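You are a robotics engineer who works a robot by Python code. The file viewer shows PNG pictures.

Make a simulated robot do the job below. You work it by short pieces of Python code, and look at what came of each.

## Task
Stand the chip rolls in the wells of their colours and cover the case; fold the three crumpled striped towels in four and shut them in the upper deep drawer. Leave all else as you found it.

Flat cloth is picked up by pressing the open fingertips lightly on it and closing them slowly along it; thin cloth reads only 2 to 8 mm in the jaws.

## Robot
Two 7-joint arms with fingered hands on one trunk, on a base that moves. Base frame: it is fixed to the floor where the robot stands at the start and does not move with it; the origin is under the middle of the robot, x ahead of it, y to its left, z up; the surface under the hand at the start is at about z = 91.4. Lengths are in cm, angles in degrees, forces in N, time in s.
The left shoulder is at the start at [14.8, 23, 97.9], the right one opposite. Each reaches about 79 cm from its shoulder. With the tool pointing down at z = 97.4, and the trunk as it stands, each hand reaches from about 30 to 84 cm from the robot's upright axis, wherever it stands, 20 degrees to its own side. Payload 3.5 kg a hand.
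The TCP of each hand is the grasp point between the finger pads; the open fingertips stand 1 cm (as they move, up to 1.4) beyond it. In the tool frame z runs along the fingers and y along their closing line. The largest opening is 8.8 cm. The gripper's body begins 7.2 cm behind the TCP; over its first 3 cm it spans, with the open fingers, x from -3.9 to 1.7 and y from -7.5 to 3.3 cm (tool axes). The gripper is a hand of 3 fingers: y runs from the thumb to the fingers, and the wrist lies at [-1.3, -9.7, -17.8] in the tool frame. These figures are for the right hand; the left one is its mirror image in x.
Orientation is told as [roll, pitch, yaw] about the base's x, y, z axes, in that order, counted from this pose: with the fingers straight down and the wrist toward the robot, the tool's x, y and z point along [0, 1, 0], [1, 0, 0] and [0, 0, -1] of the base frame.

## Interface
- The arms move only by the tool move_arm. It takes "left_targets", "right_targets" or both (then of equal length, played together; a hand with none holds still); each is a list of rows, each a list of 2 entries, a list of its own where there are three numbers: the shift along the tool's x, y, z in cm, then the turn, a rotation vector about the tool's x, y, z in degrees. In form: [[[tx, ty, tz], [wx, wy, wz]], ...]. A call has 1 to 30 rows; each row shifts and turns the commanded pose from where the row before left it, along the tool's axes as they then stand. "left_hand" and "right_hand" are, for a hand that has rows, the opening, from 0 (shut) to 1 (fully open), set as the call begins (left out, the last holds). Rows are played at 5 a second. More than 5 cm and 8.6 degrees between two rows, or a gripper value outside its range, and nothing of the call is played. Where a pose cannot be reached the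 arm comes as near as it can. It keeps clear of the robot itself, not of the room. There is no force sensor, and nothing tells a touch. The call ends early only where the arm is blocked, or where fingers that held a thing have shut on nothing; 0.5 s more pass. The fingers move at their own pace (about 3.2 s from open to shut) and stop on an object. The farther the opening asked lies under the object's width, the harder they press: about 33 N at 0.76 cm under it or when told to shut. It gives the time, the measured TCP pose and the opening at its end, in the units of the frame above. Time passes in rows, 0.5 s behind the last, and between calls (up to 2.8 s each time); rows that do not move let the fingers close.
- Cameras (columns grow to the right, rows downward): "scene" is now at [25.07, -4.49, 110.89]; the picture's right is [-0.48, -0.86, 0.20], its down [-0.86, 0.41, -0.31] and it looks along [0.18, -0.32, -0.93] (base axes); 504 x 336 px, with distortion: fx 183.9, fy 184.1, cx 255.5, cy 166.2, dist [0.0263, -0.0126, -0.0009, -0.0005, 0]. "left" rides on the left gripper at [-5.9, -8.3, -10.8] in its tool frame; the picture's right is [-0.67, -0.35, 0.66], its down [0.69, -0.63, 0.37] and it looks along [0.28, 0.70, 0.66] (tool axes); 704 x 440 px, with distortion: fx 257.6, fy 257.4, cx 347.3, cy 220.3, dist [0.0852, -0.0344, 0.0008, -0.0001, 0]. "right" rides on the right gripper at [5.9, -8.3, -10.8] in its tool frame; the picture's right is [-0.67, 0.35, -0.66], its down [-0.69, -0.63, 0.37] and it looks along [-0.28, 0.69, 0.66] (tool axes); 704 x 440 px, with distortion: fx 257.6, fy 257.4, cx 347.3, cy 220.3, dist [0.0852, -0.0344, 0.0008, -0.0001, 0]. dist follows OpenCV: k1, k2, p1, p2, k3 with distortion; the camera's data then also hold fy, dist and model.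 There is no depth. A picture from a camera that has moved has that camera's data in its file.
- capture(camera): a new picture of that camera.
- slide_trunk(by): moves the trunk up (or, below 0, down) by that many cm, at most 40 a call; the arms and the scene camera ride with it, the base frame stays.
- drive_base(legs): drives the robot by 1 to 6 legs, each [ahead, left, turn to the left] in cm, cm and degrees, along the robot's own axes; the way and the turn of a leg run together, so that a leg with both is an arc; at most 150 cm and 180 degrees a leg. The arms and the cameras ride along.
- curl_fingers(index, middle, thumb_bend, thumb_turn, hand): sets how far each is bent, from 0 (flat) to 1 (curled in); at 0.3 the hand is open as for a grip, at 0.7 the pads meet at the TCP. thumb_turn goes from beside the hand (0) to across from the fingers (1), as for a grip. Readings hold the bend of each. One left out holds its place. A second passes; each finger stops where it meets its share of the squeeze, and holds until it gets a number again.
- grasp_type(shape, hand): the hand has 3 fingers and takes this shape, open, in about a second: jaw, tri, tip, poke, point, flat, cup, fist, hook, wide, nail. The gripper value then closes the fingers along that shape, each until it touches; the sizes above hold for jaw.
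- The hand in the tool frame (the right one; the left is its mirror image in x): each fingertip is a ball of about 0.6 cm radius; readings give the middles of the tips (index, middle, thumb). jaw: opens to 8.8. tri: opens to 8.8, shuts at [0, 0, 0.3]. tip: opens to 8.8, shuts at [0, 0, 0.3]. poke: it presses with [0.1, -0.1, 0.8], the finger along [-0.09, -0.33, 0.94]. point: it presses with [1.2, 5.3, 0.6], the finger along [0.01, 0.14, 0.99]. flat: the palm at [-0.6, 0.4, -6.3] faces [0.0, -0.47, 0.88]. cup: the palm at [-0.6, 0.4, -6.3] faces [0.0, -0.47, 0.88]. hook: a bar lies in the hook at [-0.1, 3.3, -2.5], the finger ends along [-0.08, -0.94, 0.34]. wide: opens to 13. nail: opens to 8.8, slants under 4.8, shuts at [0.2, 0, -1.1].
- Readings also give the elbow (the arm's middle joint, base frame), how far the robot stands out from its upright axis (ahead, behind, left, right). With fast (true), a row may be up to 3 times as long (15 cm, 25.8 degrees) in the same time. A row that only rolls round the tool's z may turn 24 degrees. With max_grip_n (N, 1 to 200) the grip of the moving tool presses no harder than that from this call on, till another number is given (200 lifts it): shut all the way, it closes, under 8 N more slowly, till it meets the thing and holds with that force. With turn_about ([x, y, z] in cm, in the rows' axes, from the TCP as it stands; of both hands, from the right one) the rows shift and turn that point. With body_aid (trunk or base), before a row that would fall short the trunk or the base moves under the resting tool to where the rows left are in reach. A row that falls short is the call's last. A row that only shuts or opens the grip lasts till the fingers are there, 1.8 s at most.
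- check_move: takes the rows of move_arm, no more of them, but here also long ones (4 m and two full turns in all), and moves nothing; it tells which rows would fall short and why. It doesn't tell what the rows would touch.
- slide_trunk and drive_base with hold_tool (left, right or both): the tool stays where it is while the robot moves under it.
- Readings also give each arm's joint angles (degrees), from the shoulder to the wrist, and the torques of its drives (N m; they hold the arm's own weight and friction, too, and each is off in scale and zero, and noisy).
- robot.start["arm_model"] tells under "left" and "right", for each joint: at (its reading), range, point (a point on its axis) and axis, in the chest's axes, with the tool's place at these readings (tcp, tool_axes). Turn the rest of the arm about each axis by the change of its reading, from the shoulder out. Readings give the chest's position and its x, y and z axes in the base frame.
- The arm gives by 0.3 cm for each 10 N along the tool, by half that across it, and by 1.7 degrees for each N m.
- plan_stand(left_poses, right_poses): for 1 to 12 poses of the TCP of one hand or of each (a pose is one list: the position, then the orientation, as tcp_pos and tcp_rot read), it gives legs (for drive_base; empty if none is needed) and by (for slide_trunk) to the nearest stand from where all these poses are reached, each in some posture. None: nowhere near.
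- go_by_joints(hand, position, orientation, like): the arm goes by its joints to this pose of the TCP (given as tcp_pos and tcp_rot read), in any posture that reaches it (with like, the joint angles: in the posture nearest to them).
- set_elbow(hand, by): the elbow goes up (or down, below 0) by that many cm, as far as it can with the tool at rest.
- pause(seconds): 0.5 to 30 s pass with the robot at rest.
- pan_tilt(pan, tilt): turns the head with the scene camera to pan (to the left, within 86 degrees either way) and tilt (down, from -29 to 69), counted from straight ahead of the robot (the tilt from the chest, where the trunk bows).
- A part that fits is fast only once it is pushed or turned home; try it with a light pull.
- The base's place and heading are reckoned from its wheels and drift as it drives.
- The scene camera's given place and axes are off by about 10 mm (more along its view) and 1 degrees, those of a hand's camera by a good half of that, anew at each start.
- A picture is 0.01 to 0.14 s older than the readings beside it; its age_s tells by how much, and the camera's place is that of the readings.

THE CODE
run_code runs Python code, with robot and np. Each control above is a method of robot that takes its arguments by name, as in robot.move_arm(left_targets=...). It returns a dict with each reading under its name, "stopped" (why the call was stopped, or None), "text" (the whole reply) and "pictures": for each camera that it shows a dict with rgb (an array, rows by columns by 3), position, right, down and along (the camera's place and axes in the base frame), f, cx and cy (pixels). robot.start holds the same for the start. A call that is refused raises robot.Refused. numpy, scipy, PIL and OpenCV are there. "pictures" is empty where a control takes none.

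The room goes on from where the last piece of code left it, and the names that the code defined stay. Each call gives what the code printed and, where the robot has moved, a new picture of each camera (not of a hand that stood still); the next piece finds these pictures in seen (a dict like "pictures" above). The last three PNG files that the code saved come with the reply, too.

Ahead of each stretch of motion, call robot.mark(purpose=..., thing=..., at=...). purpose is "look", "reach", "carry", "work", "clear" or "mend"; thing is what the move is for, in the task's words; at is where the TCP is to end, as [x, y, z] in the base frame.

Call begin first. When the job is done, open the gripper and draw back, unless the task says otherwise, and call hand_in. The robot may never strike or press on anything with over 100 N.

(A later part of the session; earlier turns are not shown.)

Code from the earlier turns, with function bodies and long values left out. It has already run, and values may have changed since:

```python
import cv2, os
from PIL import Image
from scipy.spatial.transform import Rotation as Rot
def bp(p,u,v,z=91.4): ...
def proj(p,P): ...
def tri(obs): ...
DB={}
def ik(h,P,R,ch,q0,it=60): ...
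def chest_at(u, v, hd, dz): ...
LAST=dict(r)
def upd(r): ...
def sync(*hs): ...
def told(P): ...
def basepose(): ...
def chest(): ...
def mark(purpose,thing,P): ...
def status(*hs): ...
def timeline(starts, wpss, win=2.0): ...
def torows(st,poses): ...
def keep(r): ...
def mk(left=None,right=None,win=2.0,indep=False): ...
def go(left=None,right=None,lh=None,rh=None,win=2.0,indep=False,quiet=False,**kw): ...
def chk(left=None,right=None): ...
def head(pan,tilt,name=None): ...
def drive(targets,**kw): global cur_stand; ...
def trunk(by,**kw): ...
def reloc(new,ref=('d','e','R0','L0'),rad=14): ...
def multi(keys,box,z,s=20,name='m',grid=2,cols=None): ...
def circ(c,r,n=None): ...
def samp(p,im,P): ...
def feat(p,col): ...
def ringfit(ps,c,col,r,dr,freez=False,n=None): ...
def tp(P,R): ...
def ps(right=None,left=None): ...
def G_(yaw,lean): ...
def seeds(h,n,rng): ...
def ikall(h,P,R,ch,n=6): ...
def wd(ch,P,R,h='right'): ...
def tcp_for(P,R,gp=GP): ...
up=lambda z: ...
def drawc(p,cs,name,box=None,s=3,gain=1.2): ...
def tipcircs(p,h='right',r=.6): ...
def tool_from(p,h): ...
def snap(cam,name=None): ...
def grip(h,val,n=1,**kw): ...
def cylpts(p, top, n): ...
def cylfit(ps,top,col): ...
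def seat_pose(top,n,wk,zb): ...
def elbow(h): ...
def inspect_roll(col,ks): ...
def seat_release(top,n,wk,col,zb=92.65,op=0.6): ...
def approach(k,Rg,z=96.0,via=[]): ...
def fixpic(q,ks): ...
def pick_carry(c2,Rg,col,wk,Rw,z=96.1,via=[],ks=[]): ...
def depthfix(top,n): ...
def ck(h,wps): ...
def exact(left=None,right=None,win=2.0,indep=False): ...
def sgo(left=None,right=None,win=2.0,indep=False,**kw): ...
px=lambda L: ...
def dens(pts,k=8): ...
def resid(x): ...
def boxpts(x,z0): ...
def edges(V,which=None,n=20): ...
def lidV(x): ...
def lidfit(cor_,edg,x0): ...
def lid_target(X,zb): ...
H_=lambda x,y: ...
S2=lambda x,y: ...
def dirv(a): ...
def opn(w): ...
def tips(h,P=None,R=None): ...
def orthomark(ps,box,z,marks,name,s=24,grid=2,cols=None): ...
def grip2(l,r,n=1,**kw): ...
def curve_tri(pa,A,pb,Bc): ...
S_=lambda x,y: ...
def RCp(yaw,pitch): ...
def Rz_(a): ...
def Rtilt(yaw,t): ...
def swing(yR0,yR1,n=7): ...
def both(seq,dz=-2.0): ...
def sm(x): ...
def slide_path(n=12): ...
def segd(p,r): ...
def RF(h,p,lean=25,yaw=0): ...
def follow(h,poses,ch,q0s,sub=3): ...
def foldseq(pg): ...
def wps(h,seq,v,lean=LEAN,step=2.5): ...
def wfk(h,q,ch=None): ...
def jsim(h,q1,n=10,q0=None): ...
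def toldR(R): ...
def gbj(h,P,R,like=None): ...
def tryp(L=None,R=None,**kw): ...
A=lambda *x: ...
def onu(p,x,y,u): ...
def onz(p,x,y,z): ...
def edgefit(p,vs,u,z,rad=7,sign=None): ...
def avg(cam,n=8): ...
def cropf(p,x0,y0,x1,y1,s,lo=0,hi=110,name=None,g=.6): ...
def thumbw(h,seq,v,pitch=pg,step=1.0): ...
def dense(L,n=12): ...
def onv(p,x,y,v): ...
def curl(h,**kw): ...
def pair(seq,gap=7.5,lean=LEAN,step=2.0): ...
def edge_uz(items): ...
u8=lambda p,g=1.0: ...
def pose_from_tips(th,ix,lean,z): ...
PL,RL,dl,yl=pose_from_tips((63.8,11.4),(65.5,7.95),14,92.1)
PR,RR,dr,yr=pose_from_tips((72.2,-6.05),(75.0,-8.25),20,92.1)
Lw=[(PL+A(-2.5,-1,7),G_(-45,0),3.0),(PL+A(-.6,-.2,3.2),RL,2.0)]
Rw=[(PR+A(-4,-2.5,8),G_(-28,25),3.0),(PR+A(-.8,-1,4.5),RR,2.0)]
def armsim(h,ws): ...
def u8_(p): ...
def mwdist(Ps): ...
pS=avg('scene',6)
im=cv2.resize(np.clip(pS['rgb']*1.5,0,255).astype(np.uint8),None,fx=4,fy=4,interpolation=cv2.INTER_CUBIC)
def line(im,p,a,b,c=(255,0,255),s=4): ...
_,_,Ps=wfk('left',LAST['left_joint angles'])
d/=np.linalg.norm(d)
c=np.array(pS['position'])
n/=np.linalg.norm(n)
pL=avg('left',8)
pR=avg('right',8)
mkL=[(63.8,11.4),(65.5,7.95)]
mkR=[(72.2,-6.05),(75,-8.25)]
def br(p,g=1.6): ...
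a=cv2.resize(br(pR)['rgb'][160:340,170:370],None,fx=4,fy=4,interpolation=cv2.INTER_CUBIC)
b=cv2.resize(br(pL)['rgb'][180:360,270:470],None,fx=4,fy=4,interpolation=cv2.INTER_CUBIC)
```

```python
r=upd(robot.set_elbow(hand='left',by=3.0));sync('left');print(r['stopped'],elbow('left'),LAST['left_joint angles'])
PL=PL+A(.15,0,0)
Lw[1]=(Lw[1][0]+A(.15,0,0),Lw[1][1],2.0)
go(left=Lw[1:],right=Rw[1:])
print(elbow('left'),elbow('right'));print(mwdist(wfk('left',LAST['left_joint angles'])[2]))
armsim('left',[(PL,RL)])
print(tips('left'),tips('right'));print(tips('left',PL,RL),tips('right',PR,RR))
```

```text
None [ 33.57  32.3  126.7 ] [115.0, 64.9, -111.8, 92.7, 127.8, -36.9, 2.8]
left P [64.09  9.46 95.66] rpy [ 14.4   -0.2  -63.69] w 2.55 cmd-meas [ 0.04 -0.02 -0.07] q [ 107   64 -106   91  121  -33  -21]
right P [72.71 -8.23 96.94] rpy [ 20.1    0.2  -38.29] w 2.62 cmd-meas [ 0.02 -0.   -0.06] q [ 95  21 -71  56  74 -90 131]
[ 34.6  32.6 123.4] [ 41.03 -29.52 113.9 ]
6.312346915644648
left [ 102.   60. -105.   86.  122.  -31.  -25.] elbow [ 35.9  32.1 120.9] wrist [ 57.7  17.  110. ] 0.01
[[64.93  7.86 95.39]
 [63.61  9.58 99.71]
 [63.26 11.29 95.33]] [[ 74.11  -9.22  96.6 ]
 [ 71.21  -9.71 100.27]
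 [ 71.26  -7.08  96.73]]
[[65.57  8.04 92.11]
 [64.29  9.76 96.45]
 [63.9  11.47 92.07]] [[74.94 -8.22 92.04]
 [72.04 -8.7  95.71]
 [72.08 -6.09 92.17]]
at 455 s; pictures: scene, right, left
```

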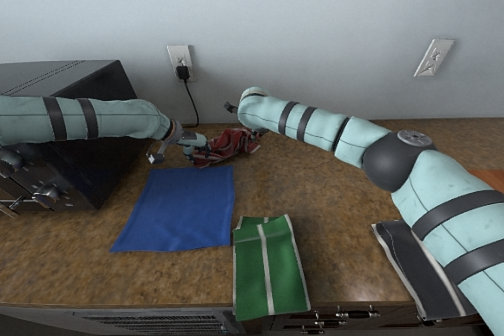

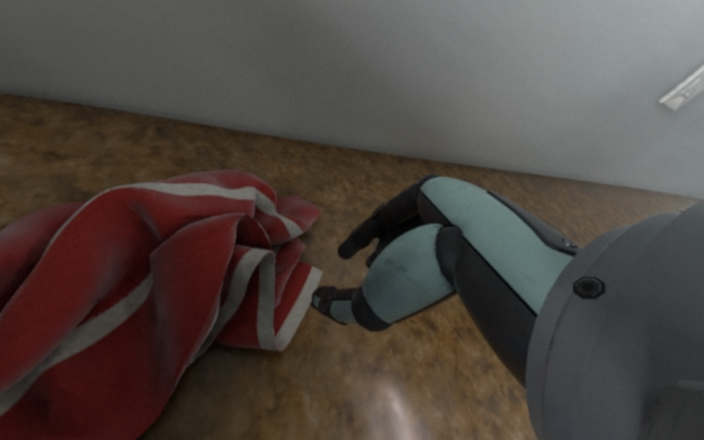

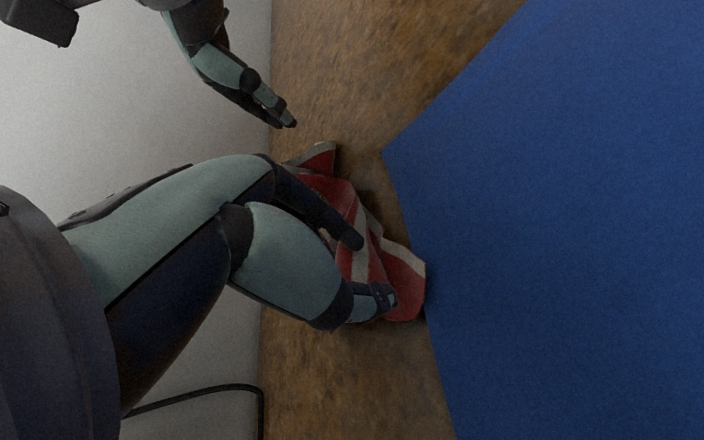

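```python
pL=avg('left',8);pR=avg('right',8)
def dots(p,pts,box,s=4,g=1.8):
    im=cv2.resize(br(p,g)['rgb'][box[1]:box[3],box[0]:box[2]],None,fx=s,fy=s,interpolation=cv2.INTER_CUBIC)
    for X in pts:
        uv=(proj(p,X)[0]+.5-box[:2])*s;r=.6*p['f']/np.linalg.norm(X-np.array(p['position']))*s
        cv2.circle(im,tuple(uv.astype(int)),int(r),(0,255,255),1)
    return im
a=dots(pL,[tips('left',PL,RL)[i] for i in(0,2)],(290,170,490,350));b=dots(pR,[tips('right',PR,RR)[i] for i in(0,2)],(200,190,400,370))
Image.fromarray(np.concatenate([a,b],1)).save('o3.png')
```

```text
at 455 s; pictures: o3.png
```

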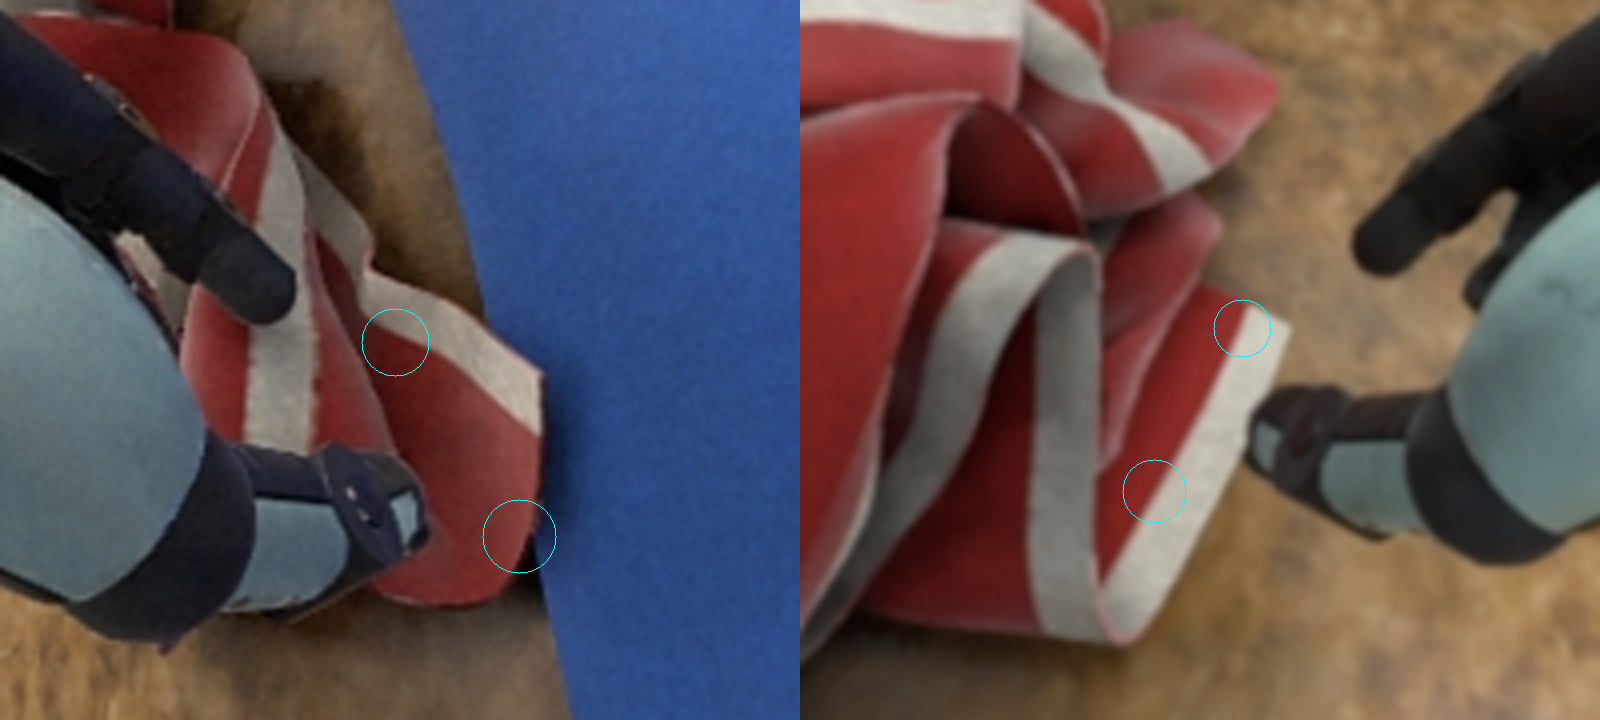

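```python
PL2=PL+A(.1,-.3,-.15);PR2=PR+A(0,0,-.2)
go(left=[(PL2+A(-.3,0,1.4),RL,1.5),(PL2,RL,.7)],right=[(PR2+A(-.3,-.4,1.8),RR,1.5),(PR2,RR,.8)])
print(tips('left'),tips('right'),elbow('left'))
```

```text
left P [64.73  9.38 92.49] rpy [ 14.5   -0.1  -63.59] w 2.58 cmd-meas [ 0.1  -0.03 -0.25] q [ 102   61 -106   87  119  -30  -23]
right P [73.45 -7.2  92.46] rpy [ 20.2    0.1  -38.29] w 2.52 cmd-meas [ 0.09 -0.03 -0.28] q [ 92  15 -73  48  69 -82 128]
[[65.58  7.77 92.21]
 [64.25  9.48 96.54]
 [63.91 11.27 92.29]] [[74.85 -8.19 92.12]
 [71.94 -8.68 95.78]
 [72.03 -5.97 92.35]] [ 35.69  32.05 121.4 ]
at 457 s; pictures: scene, right, left
```

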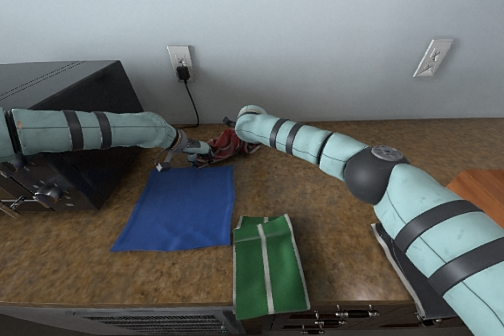

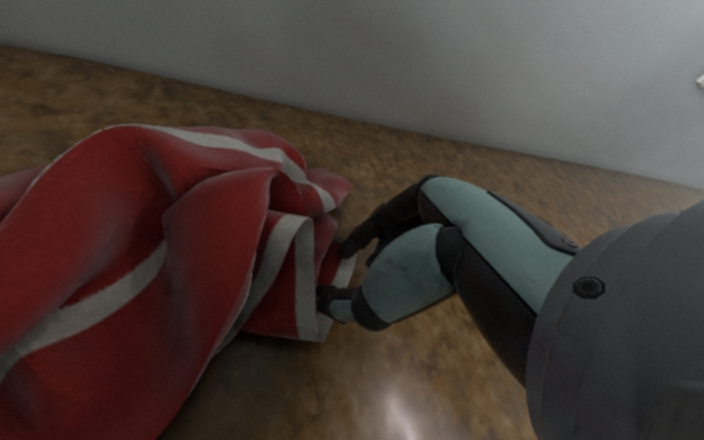

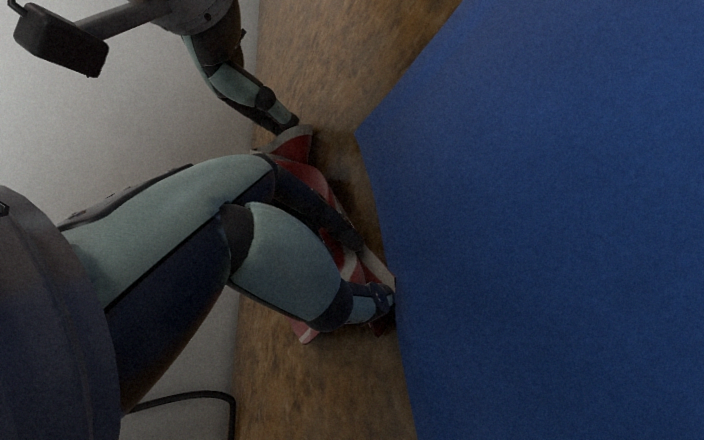

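```python
mark('work','red striped towel',PL2)
grip2(0,0,n=1,max_grip_n=7)
status('left','right')
pL=avg('left',4);pR=avg('right',4)
Image.fromarray(np.concatenate([dots(pL,[],(290,170,490,350),g=2.2),dots(pR,[],(230,190,430,370),g=2.2)],1)).save('o3.png')
```

```text
left w 0.0 [[-0.36, -0.06, 0.23], [0.66, -0.25, -4.39], [0.36, -0.33, 0.31]]
right w 0.02 [[0.12, 0.58, 0.43], [-0.84, -0.27, -4.77], [-0.08, -0.87, 0.25]]
left P [64.83  9.35 92.43] rpy [ 14.5   -0.2  -63.59] w 0.0 cmd-meas [ 0.01 -0.   -0.19] q [ 102   61 -106   87  119  -30  -23]
right P [73.46 -7.21 92.52] rpy [ 20.3    0.1  -38.29] w 0.02 cmd-meas [ 0.08 -0.03 -0.34] q [ 93  15 -73  48  69 -82 128]
at 459 s; pictures: scene, right, left, o3.png
```

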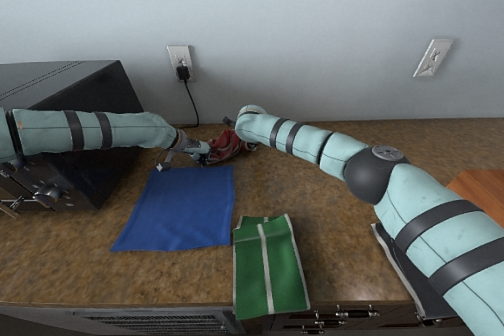

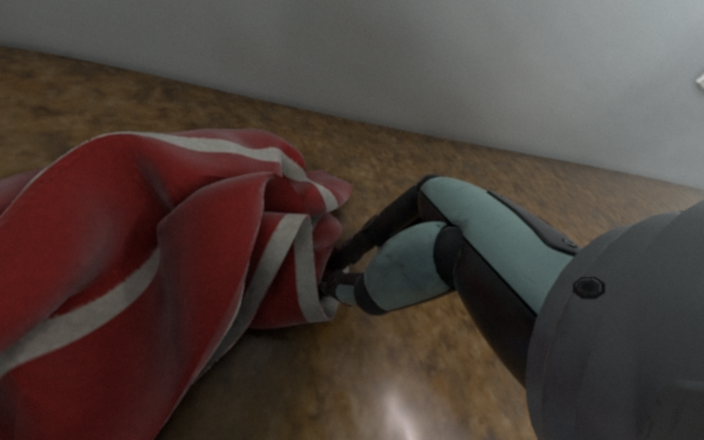

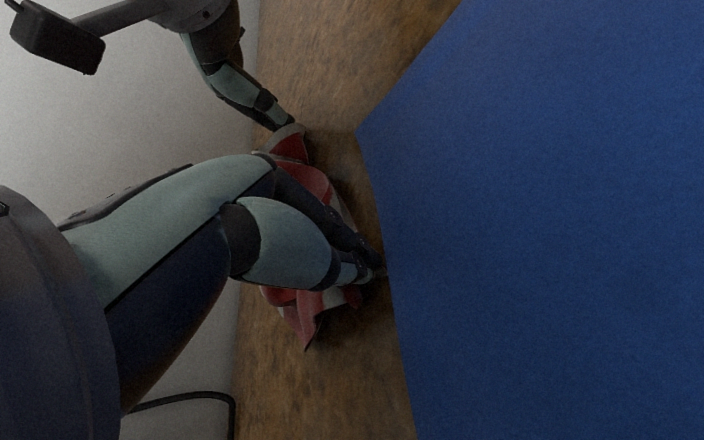

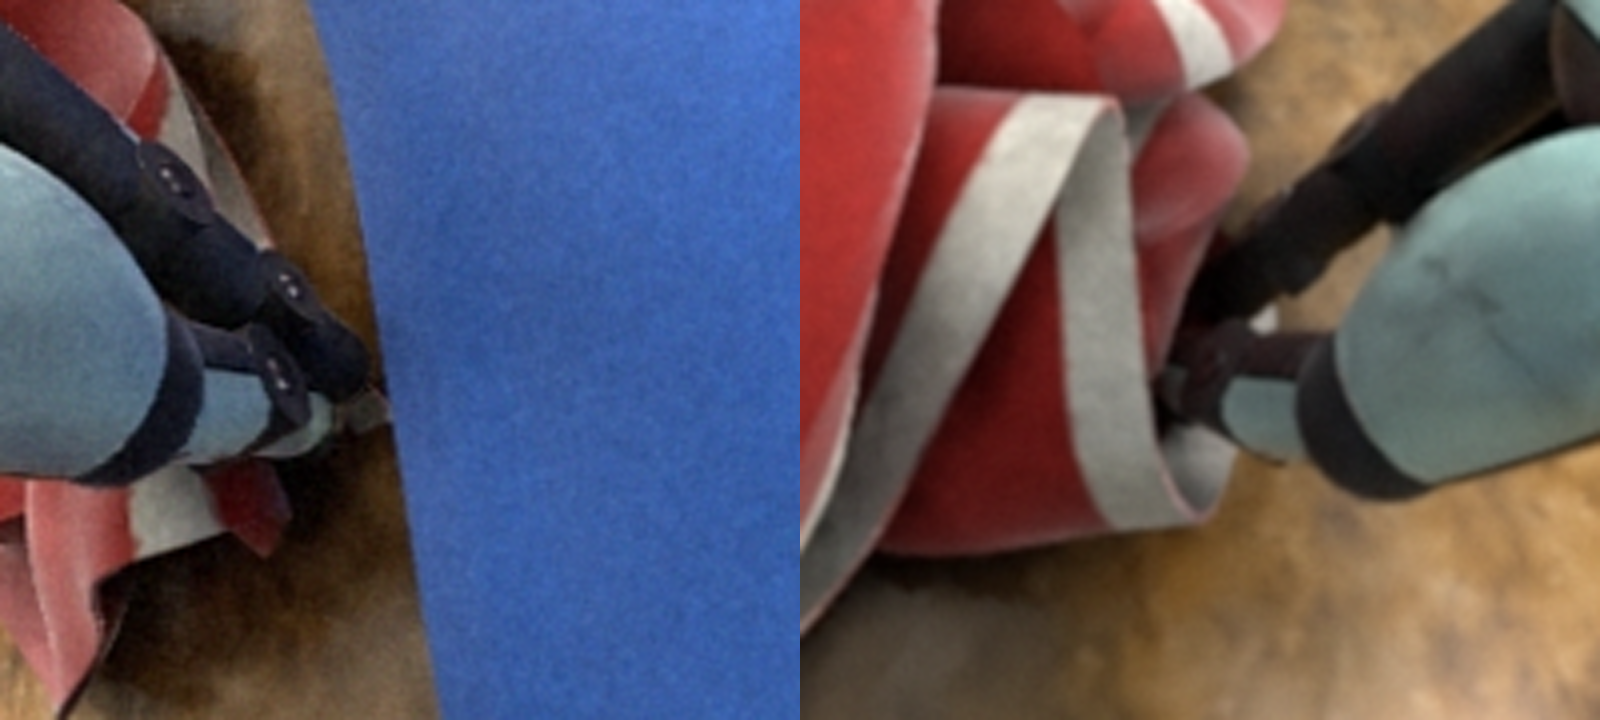

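```python
mark('carry','red striped towel',PL2+up(4))
go(left=[(PL2+A(-.2,-.3,3.2),RL,1.0)],right=[(PR2+A(-.3,-1.2,3.0),RR,1.0)],max_grip_n=10)
print(LAST['left_fingertips'],LAST['right_fingertips'],LAST['left_bend'],LAST['right_bend'],elbow('left'))
pL=avg('left',4);pR=avg('right',4)
Image.fromarray(np.concatenate([dots(pL,[],(290,190,490,370),g=2.2),dots(pR,[],(230,190,430,370),g=2.2)],1)).save('o3.png')
```

```text
left P [64.67  9.07 95.47] rpy [ 14.4   -0.2  -63.59] w 0.0 cmd-meas [-0.04 -0.03 -0.03] q [ 105   62 -105   89  121  -34  -21]
right P [73.24 -8.39 95.2 ] rpy [ 20.1    0.2  -38.29] w 0.0 cmd-meas [-0.   -0.04 -0.02] q [ 94  20 -73  54  73 -86 130]
[[-0.23, -0.06, 0.16], [0.72, -0.11, -4.78], [0.48, -0.12, 0.24]] [[0.36, -0.33, 0.19], [-0.72, -0.23, -4.98], [-0.45, 0.07, 0.01]] [0.71, 1.0, 0.33, 1.0] [0.72, 1.0, 0.72, 1.0] [ 35.12  32.23 122.9 ]
at 462 s; pictures: scene, right, left, o3.png
```

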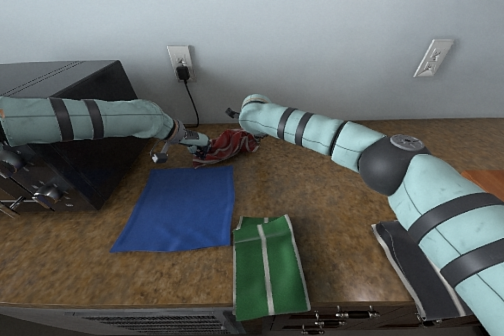

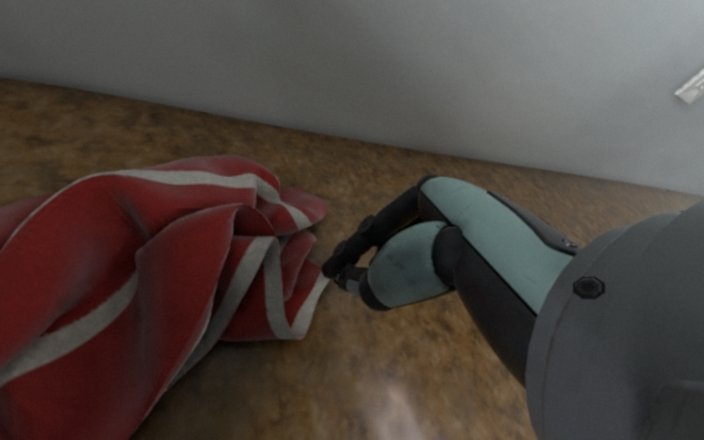

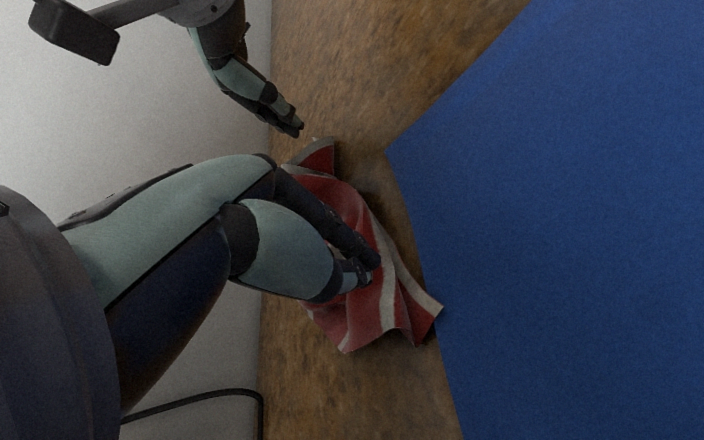

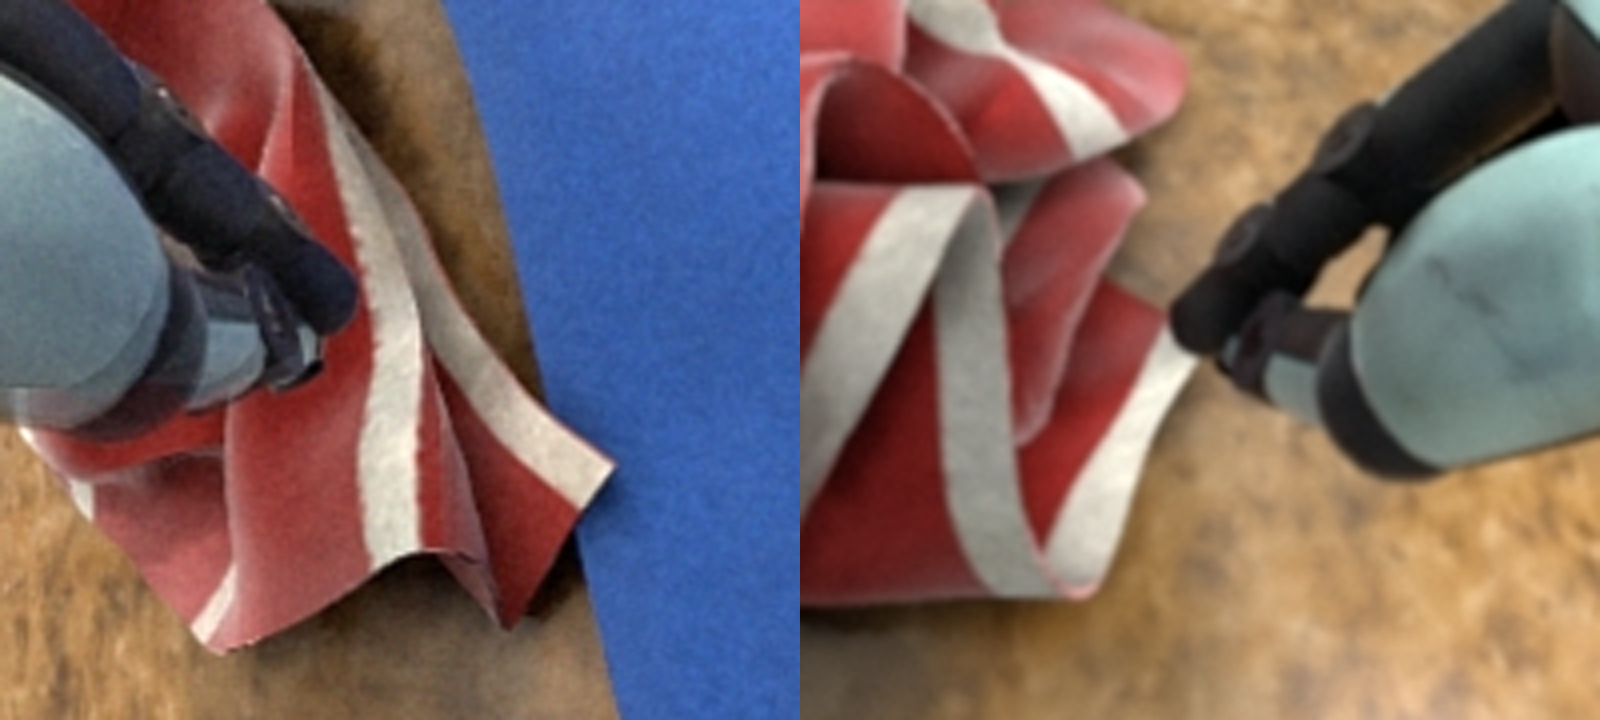

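```python
import linecache
pLa=avg('left',8);pRa=avg('right',8)
mark('mend','red striped towel corners',PL2+up(3))
grip2(opn(3.9),opn(3.9))
pL=avg('left',8);pR=avg('right',8);pS=avg('scene',8)
orthomark([br(pLa,2),br(pS,1.5)],(58,76,2,20),92.2,[],'o1',s=40,grid=1)
orthomark([br(pR,2),br(pS,1.5)],(66,84,-14,4),91.7,[],'o2',s=40,grid=1)
Image.fromarray(np.concatenate([dots(pL,[],(290,190,490,370),g=2.2),dots(pR,[],(200,190,400,370),g=2.2)],1)).save('o3.png')
```

```text
left w 4.0 [[0.02, 2.51, 0.26], [0.69, -0.34, -3.91], [0.09, -2.58, 0.18]]
right w 3.88 [[-0.06, 2.64, 0.4], [-0.84, -0.31, -3.99], [0.04, -2.58, 0.2]]
at 464 s; pictures: scene, right, left, o1.png, o2.png, o3.png
```

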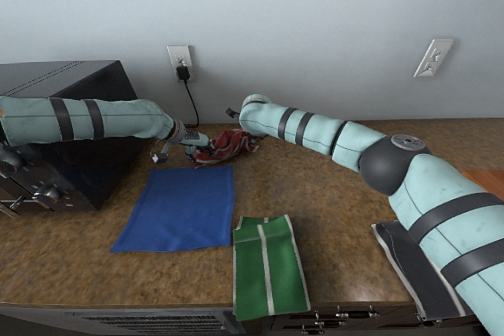

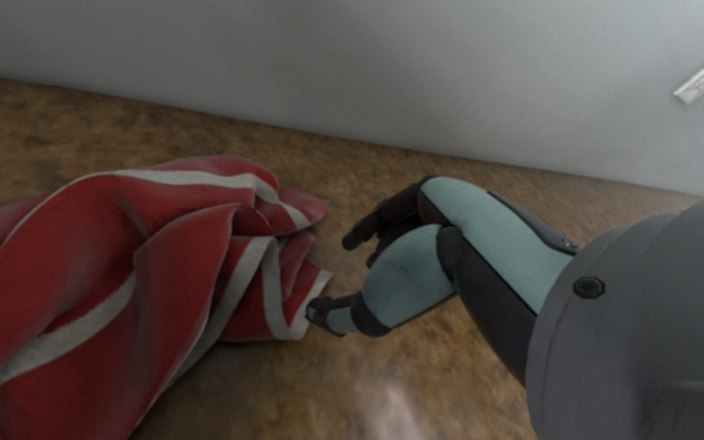

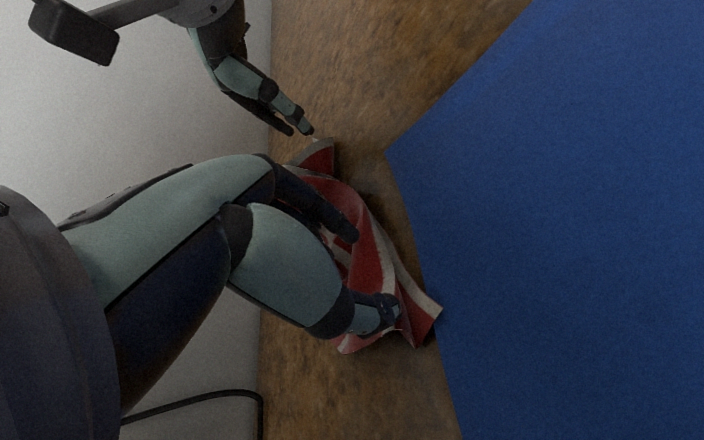

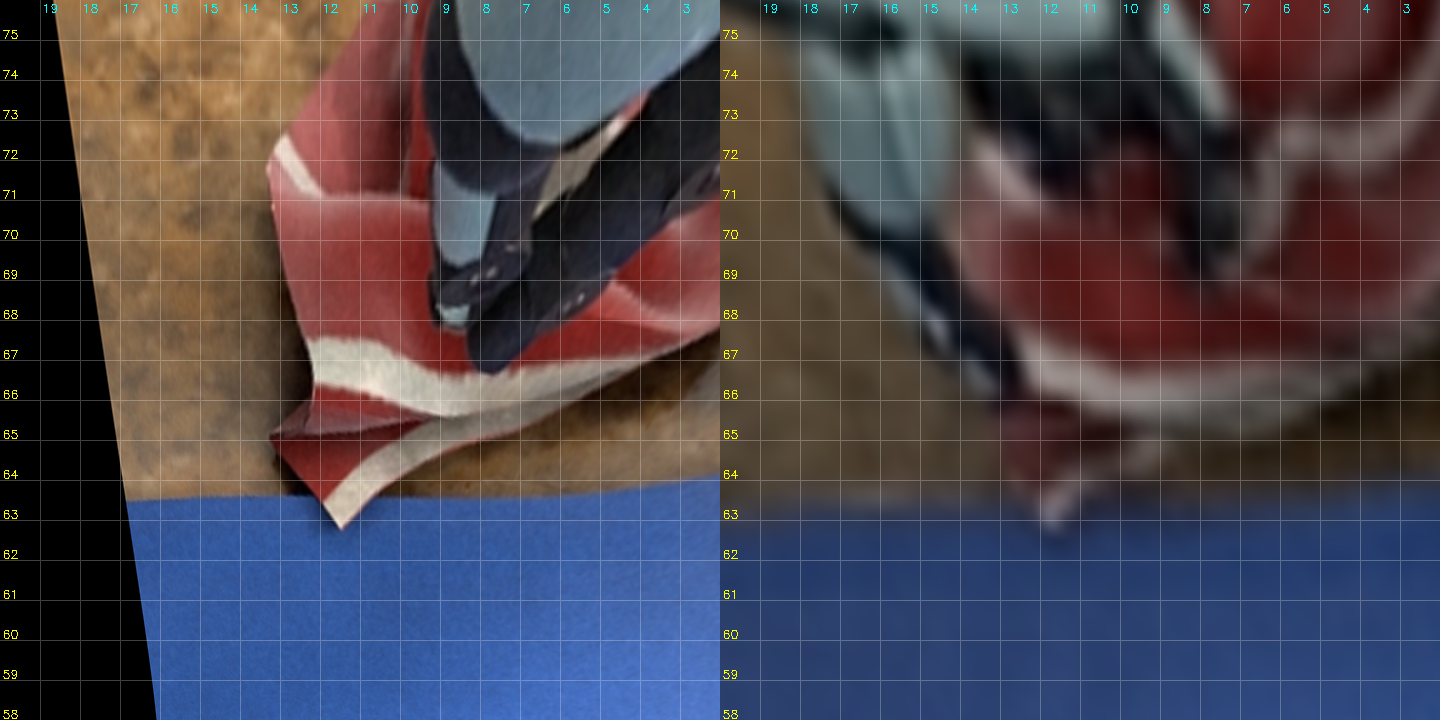

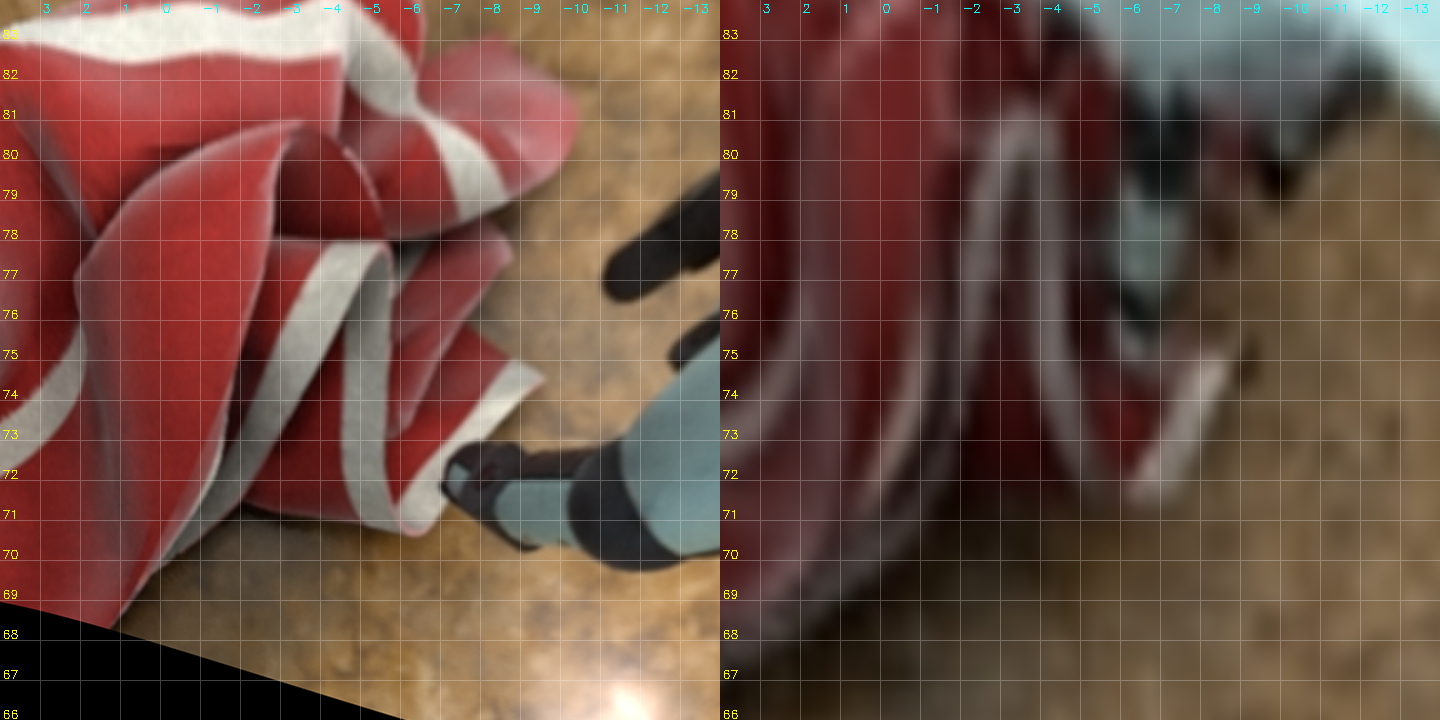

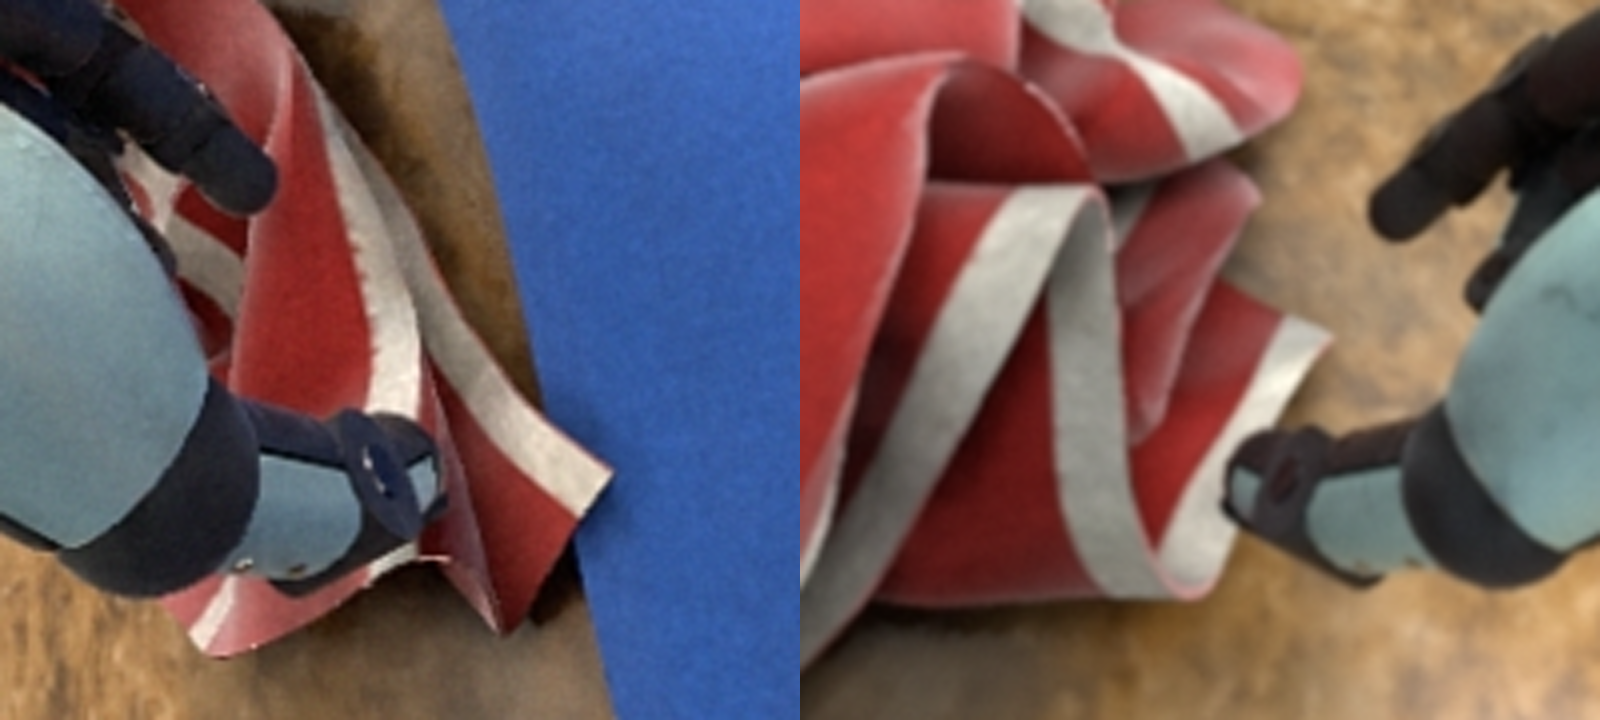

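```python
print(pLa['position'],pR['position'],pS['position'])
pS=avg('scene',16)
def zoomgrid(p,box,s,g=2,step=10):
    im=cv2.resize(br(p,g)['rgb'][box[1]:box[3],box[0]:box[2]],None,fx=s,fy=s,interpolation=cv2.INTER_CUBIC)
    for x in range((box[0]//step+1)*step,box[2],step):
        X=int((x-box[0]+.5)*s);cv2.line(im,(X,0),(X,8),(255,255,0),1);cv2.putText(im,str(x),(X-12,22),0,.42,(255,255,0),1)
    for y in range((box[1]//step+1)*step,box[3],step):
        Y=int((y-box[1]+.5)*s);cv2.line(im,(0,Y),(8,Y),(255,255,0),1);cv2.putText(im,str(y),(10,Y+4),0,.42,(255,255,0),1)
    return im
a=zoomgrid(pS,(185,120,265,175),16,g=1.7,step=5);Image.fromarray(a).save('o1.png')
b=zoomgrid(pLa,(320,200,460,360),6);Image.fromarray(b).save('o2.png')
print(br(pR)['rgb'].shape);Image.fromarray(br(pR,1.7)['rgb']).resize((1408,880),Image.BICUBIC).save('o3.png')
```

```text
[ 54.44  12.78 104.72] [ 67.63  -1.65 108.52] [ 20.87  -8.22 133.11]
(440, 704, 3)
at 464 s; pictures: o1.png, o2.png, o3.png
```

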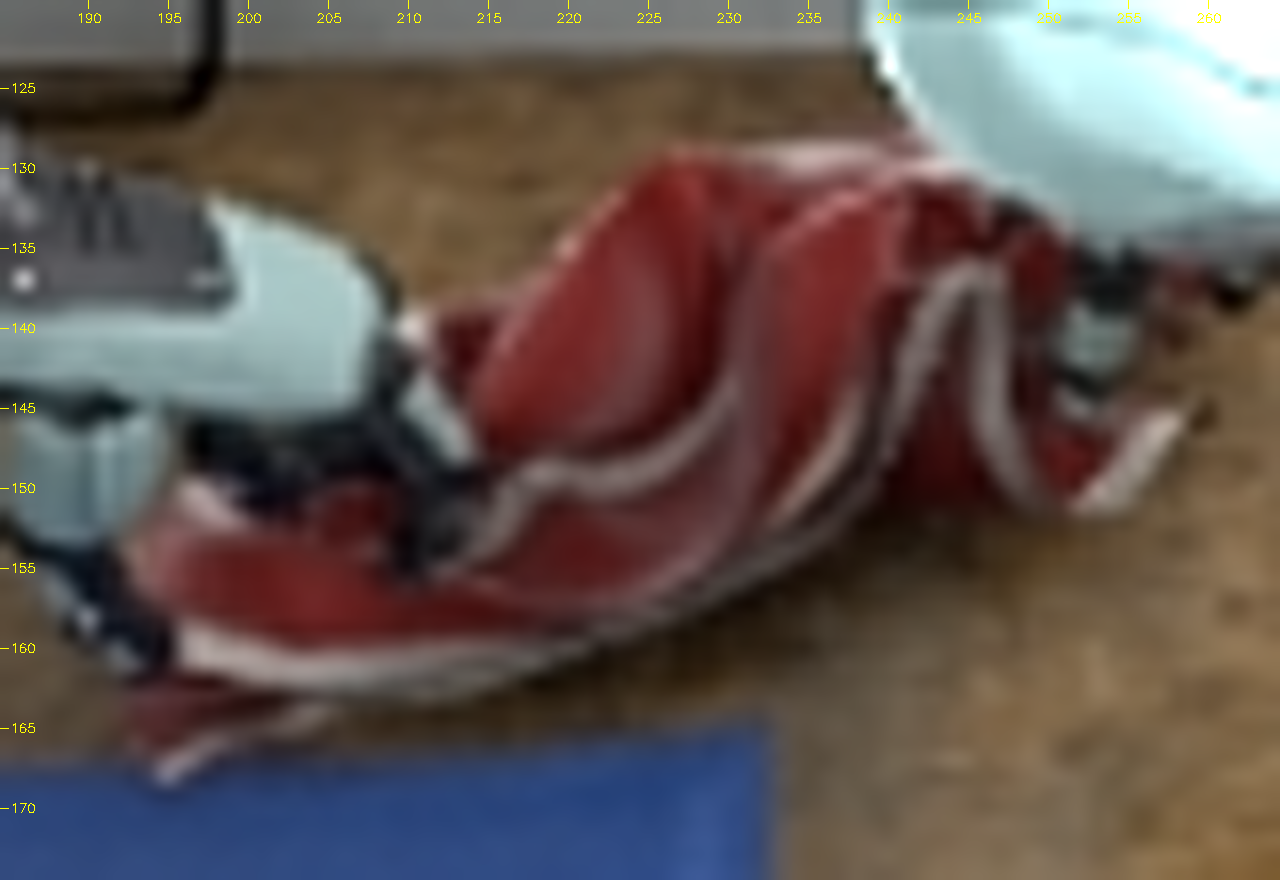

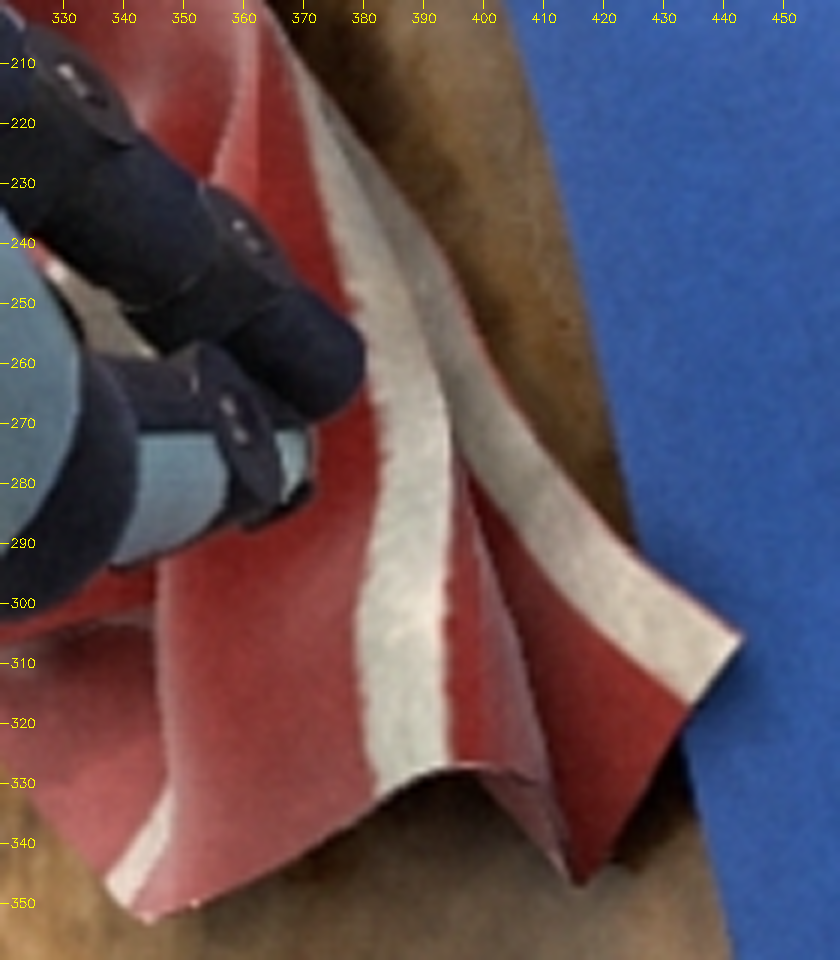

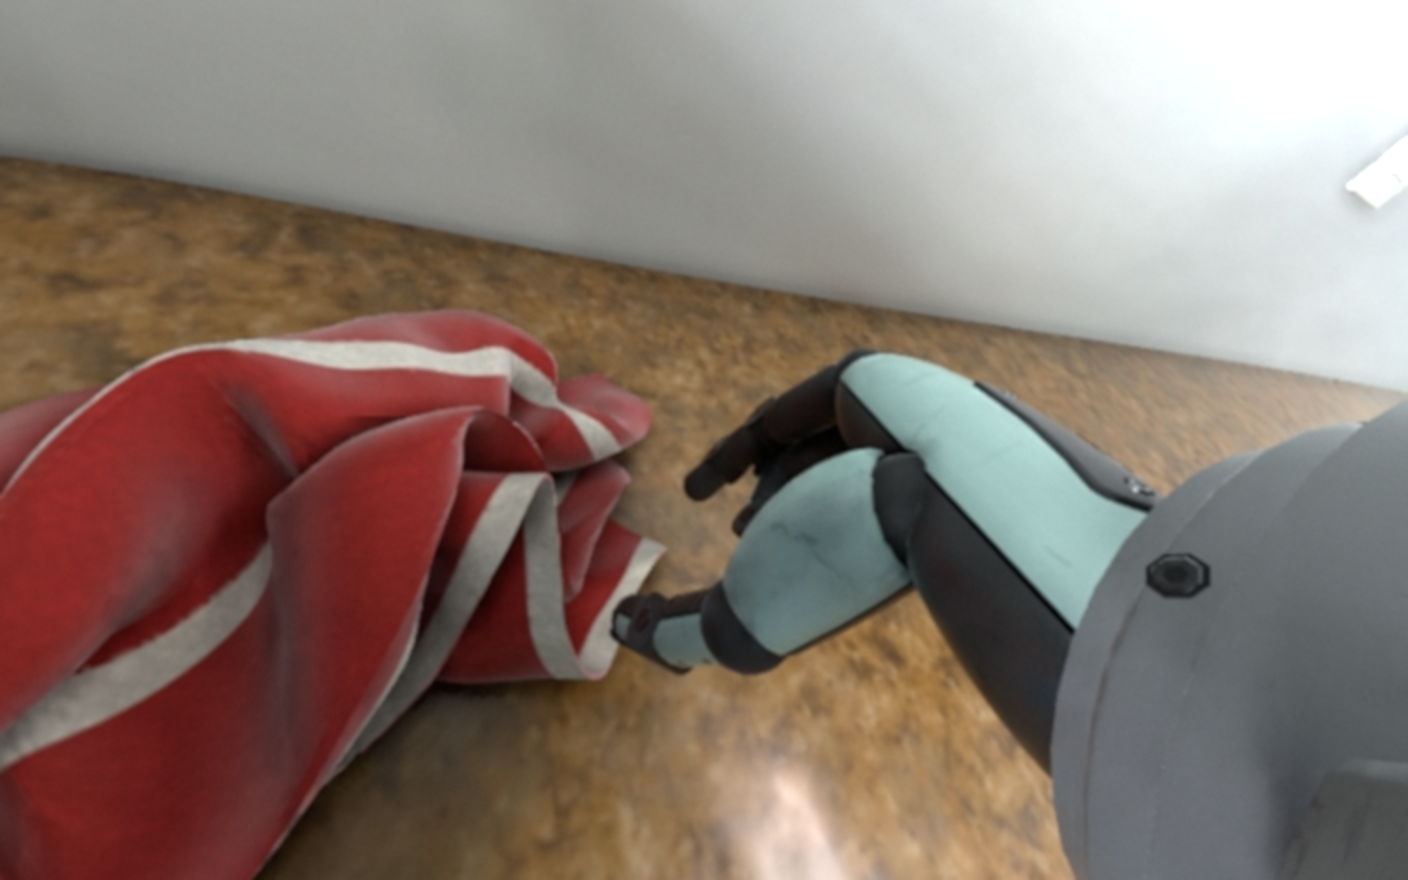

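```python
for n,l,s in[('corner',(443,305.7),(194.8,168.3)),('crease',(416,346.5),(192.4,164.5)),('stripe2 end',(388,329),(195.6,159.8)),('stripe3 end',(339,349),(195.8,150.3)),('hem/stripe2 meet',(395,273),(206,163))]:
    print(n,tri([(pLa,*l),(pS,*s)]))
for n,r_,s in[('E2',(332.5,274.5),(258.3,145.4)),('loop top',(270,238),(245.3,135.8)),('base',(298,339),(251.5,151.7)),('arch',(237,205),(241.5,130.3))]:
    print(n,tri([(pR,*r_),(pS,*s)]))
```

```text
corner (array([62.42, 11.52, 92.69]), [0.021906137917925093, 0.021906137917925977])
crease (array([65.45, 13.28, 91.6 ]), [0.09226906516539704, 0.09226906516540863])
stripe2 end (array([66.45, 12.22, 92.68]), [0.024716856075232482, 0.02471685607524853])
stripe3 end (array([70.71, 13.  , 93.32]), [0.052261407785143044, 0.05226140778515595])
hem/stripe2 meet (array([66.03,  8.91, 91.61]), [0.05338819325199048, 0.05338819325197313])
E2 (array([73.87, -8.83, 92.78]), [0.24883216838805616, 0.24883216838805985])
loop top (array([75.02, -4.25, 96.1 ]), [0.16565619975368034, 0.16565619975369952])
base (array([70.49, -6.19, 92.45]), [0.04231237544932534, 0.04231237544932619])
arch (array([76.29, -2.77, 97.44]), [0.036370637057096325, 0.03637063705708434])
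at 464 s; pictures: none, as the robot has not moved
```

```python
print(bp(pR,332.5,274.5,92.7),bp(pR,332.5,274.5,92.3))
PLn,RLn,dL,yL=pose_from_tips((64.05,11.15),(67.3,10.6),0,92.0);print(PLn,dL,yL)
ch0=chest()
def chdz(dz):
    a=chest_at(0,0,0,15);b=chest_at(0,0,0,15+dz);return (ch0[0]+b[0]-a[0],ch0[1]@a[1].T@b[1])
for dz in[0,-3,-5]:
    ch=chdz(dz)
    for ln in[20,14,8]:
        P,R,d,y=pose_from_tips((71.6,-6.75),(75.8,-10.05),ln,92.0);print(dz,ln,round(wd(ch,P,R),1),round(y))
    q,er=ik('left',PLn,RLn,ch,LAST['left_joint angles']);Ps=wfk('left',q,ch)[2];print('left',np.round(q),Ps[3],Ps[5],er,mwdist(Ps))
armsim('left',[(PLn+up(3.5),RLn),(PLn,RLn)])
```

```text
[74.05 -9.12 92.7 ] [74.22 -9.3  92.3 ]
[65.67 10.88 92.3 ] 3.296209944769902 -9.605204155012958
0 20 56.7 -38
0 14 58.1 -38
0 8 59.7 -38
left [ 123.   47. -140.   89.   87.  -21.   76.] [ 37.01  24.26 128.57] [ 56.35  13.75 110.1 ] 0.013171906908509676 12.054871441555434
-3 20 55.2 -38
-3 14 56.7 -38
-3 8 58.3 -38
left [ 130.   52. -138.   94.   91.  -26.   72.] [ 36.54  25.73 127.13] [ 56.35  13.76 110.1 ] 0.021047044818966954 11.001270077095558
-5 20 54.3 -38
-5 14 55.9 -38
-5 8 57.5 -38
left [ 134.   55. -137.   96.   94.  -29.   70.] [ 36.18  26.75 125.92] [ 56.33  13.75 110.09] 0.00470564328461782 10.274471727302492
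left [ 127.   49. -138.   90.   97.  -25.   67.] elbow [ 35.8  25.  130.3] wrist [ 56.3  13.7 113.6] 0.0
left [ 123.   47. -140.   89.   87.  -21.   76.] elbow [ 37.   24.2 128.6] wrist [ 56.4  13.7 110.1] 0.03
at 464 s; pictures: none, as the robot has not moved
```

```python
mark('mend','red striped towel corners',PLn)
E2=A(74.1,-9.15,0);ah=dirv(142);bh=dirv(52)
ix0=E2+.8*ah+1.15*bh;th0=ix0+2.7*ah;print(ix0,th0)
def pose_tilt(th,ix,lean,zi,zt):
    P,R,d,y=pose_from_tips(th[:2],ix[:2],lean,(zi+zt)/2)
    t=np.degrees(np.arctan2(zt-zi,d));best=None
    for s in(1,-1):
        R2=R@Rot.from_euler('x',s*t,degrees=True).as_matrix()
        if best is None or abs((R2@A(0,d,0))[2]-(zi-zt))<best[0]:best=(abs((R2@A(0,d,0))[2]-(zi-zt)),R2)
    R2=best[1];return P+R@A(0,0,.3)-R2@A(0,0,.3),R2,d
Pa,Ra,da=pose_tilt(th0,ix0,20,92.0,92.5)
go(left=[(A(64.9,9.9,96.6),G_(-40,7),2.0),(PLn+A(-.3,0,3.2),RLn,2.0)],right=[(Pa+A(-.1,-.3,2.6),Ra,1.0)],lh=opn(dL-1.2),rh=opn(1.5))
print(elbow('left'))
trunk(-3,hold_tool='both');status('left','right');print(elbow('left'),elbow('right'))
print(LAST['left_fingertips'],LAST['right_fingertips'])
pL=avg('left',6);pR=avg('right',6)
a=dots(pL,[tips('left',PLn,RLn)[i] for i in(0,2)],(270,170,470,350));b=dots(pR,[tips('right',Pa,Ra)[i] for i in(0,2)],(200,190,400,370))
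Image.fromarray(np.concatenate([a,b],1)).save('o3.png')
print(tips('left',PLn,RLn),tips('right',Pa,Ra))
```

```text
[74.18 -7.75  0.  ] [72.05 -6.09  0.  ]
Traceback (most recent call last):
  File "code200", line 12, in <module>
    go(left=[(A(64.9,9.9,96.6),G_(-40,7),2.0),(PLn+A(-.3,0,3.2),RLn,2.0)],right=[(Pa+A(-.1,-.3,2.6),Ra,1.0)],lh=opn(dL-1.2),rh=opn(1.5))
    ~~^^^^^^^^^^^^^^^^^^^^^^^^^^^^^^^^^^^^^^^^^^^^^^^^^^^^^^^^^^^^^^^^^^^^^^^^^^^^^^^^^^^^^^^^^^^^^^^^^^^^^^^^^^^^^^^^^^^^^^^^^^^^^^^^^^
  File "code14", line 97, in go
    hs,tl=mk(left,right,win,indep);n=len(tl[0]);nc=int(np.ceil(n/30));cuts=np.linspace(0,n,nc+1).round().astype(int)
          ~~^^^^^^^^^^^^^^^^^^^^^^
  File "code14", line 94, in mk
    else: tl=timeline([cmd(h) for h in hs],ws,win)
             ~~~~~~~~^^^^^^^^^^^^^^^^^^^^^^^^^^^^^
  File "code14", line 64, in timeline
    P,R=w[i][:2];R=cur[j][1] if R is None else R;st=w[i][2] if len(w[i])>2 else 4.5
        ~^^^
IndexError: list index out of range
at 464 s; pictures: none, as the robot has not moved
```

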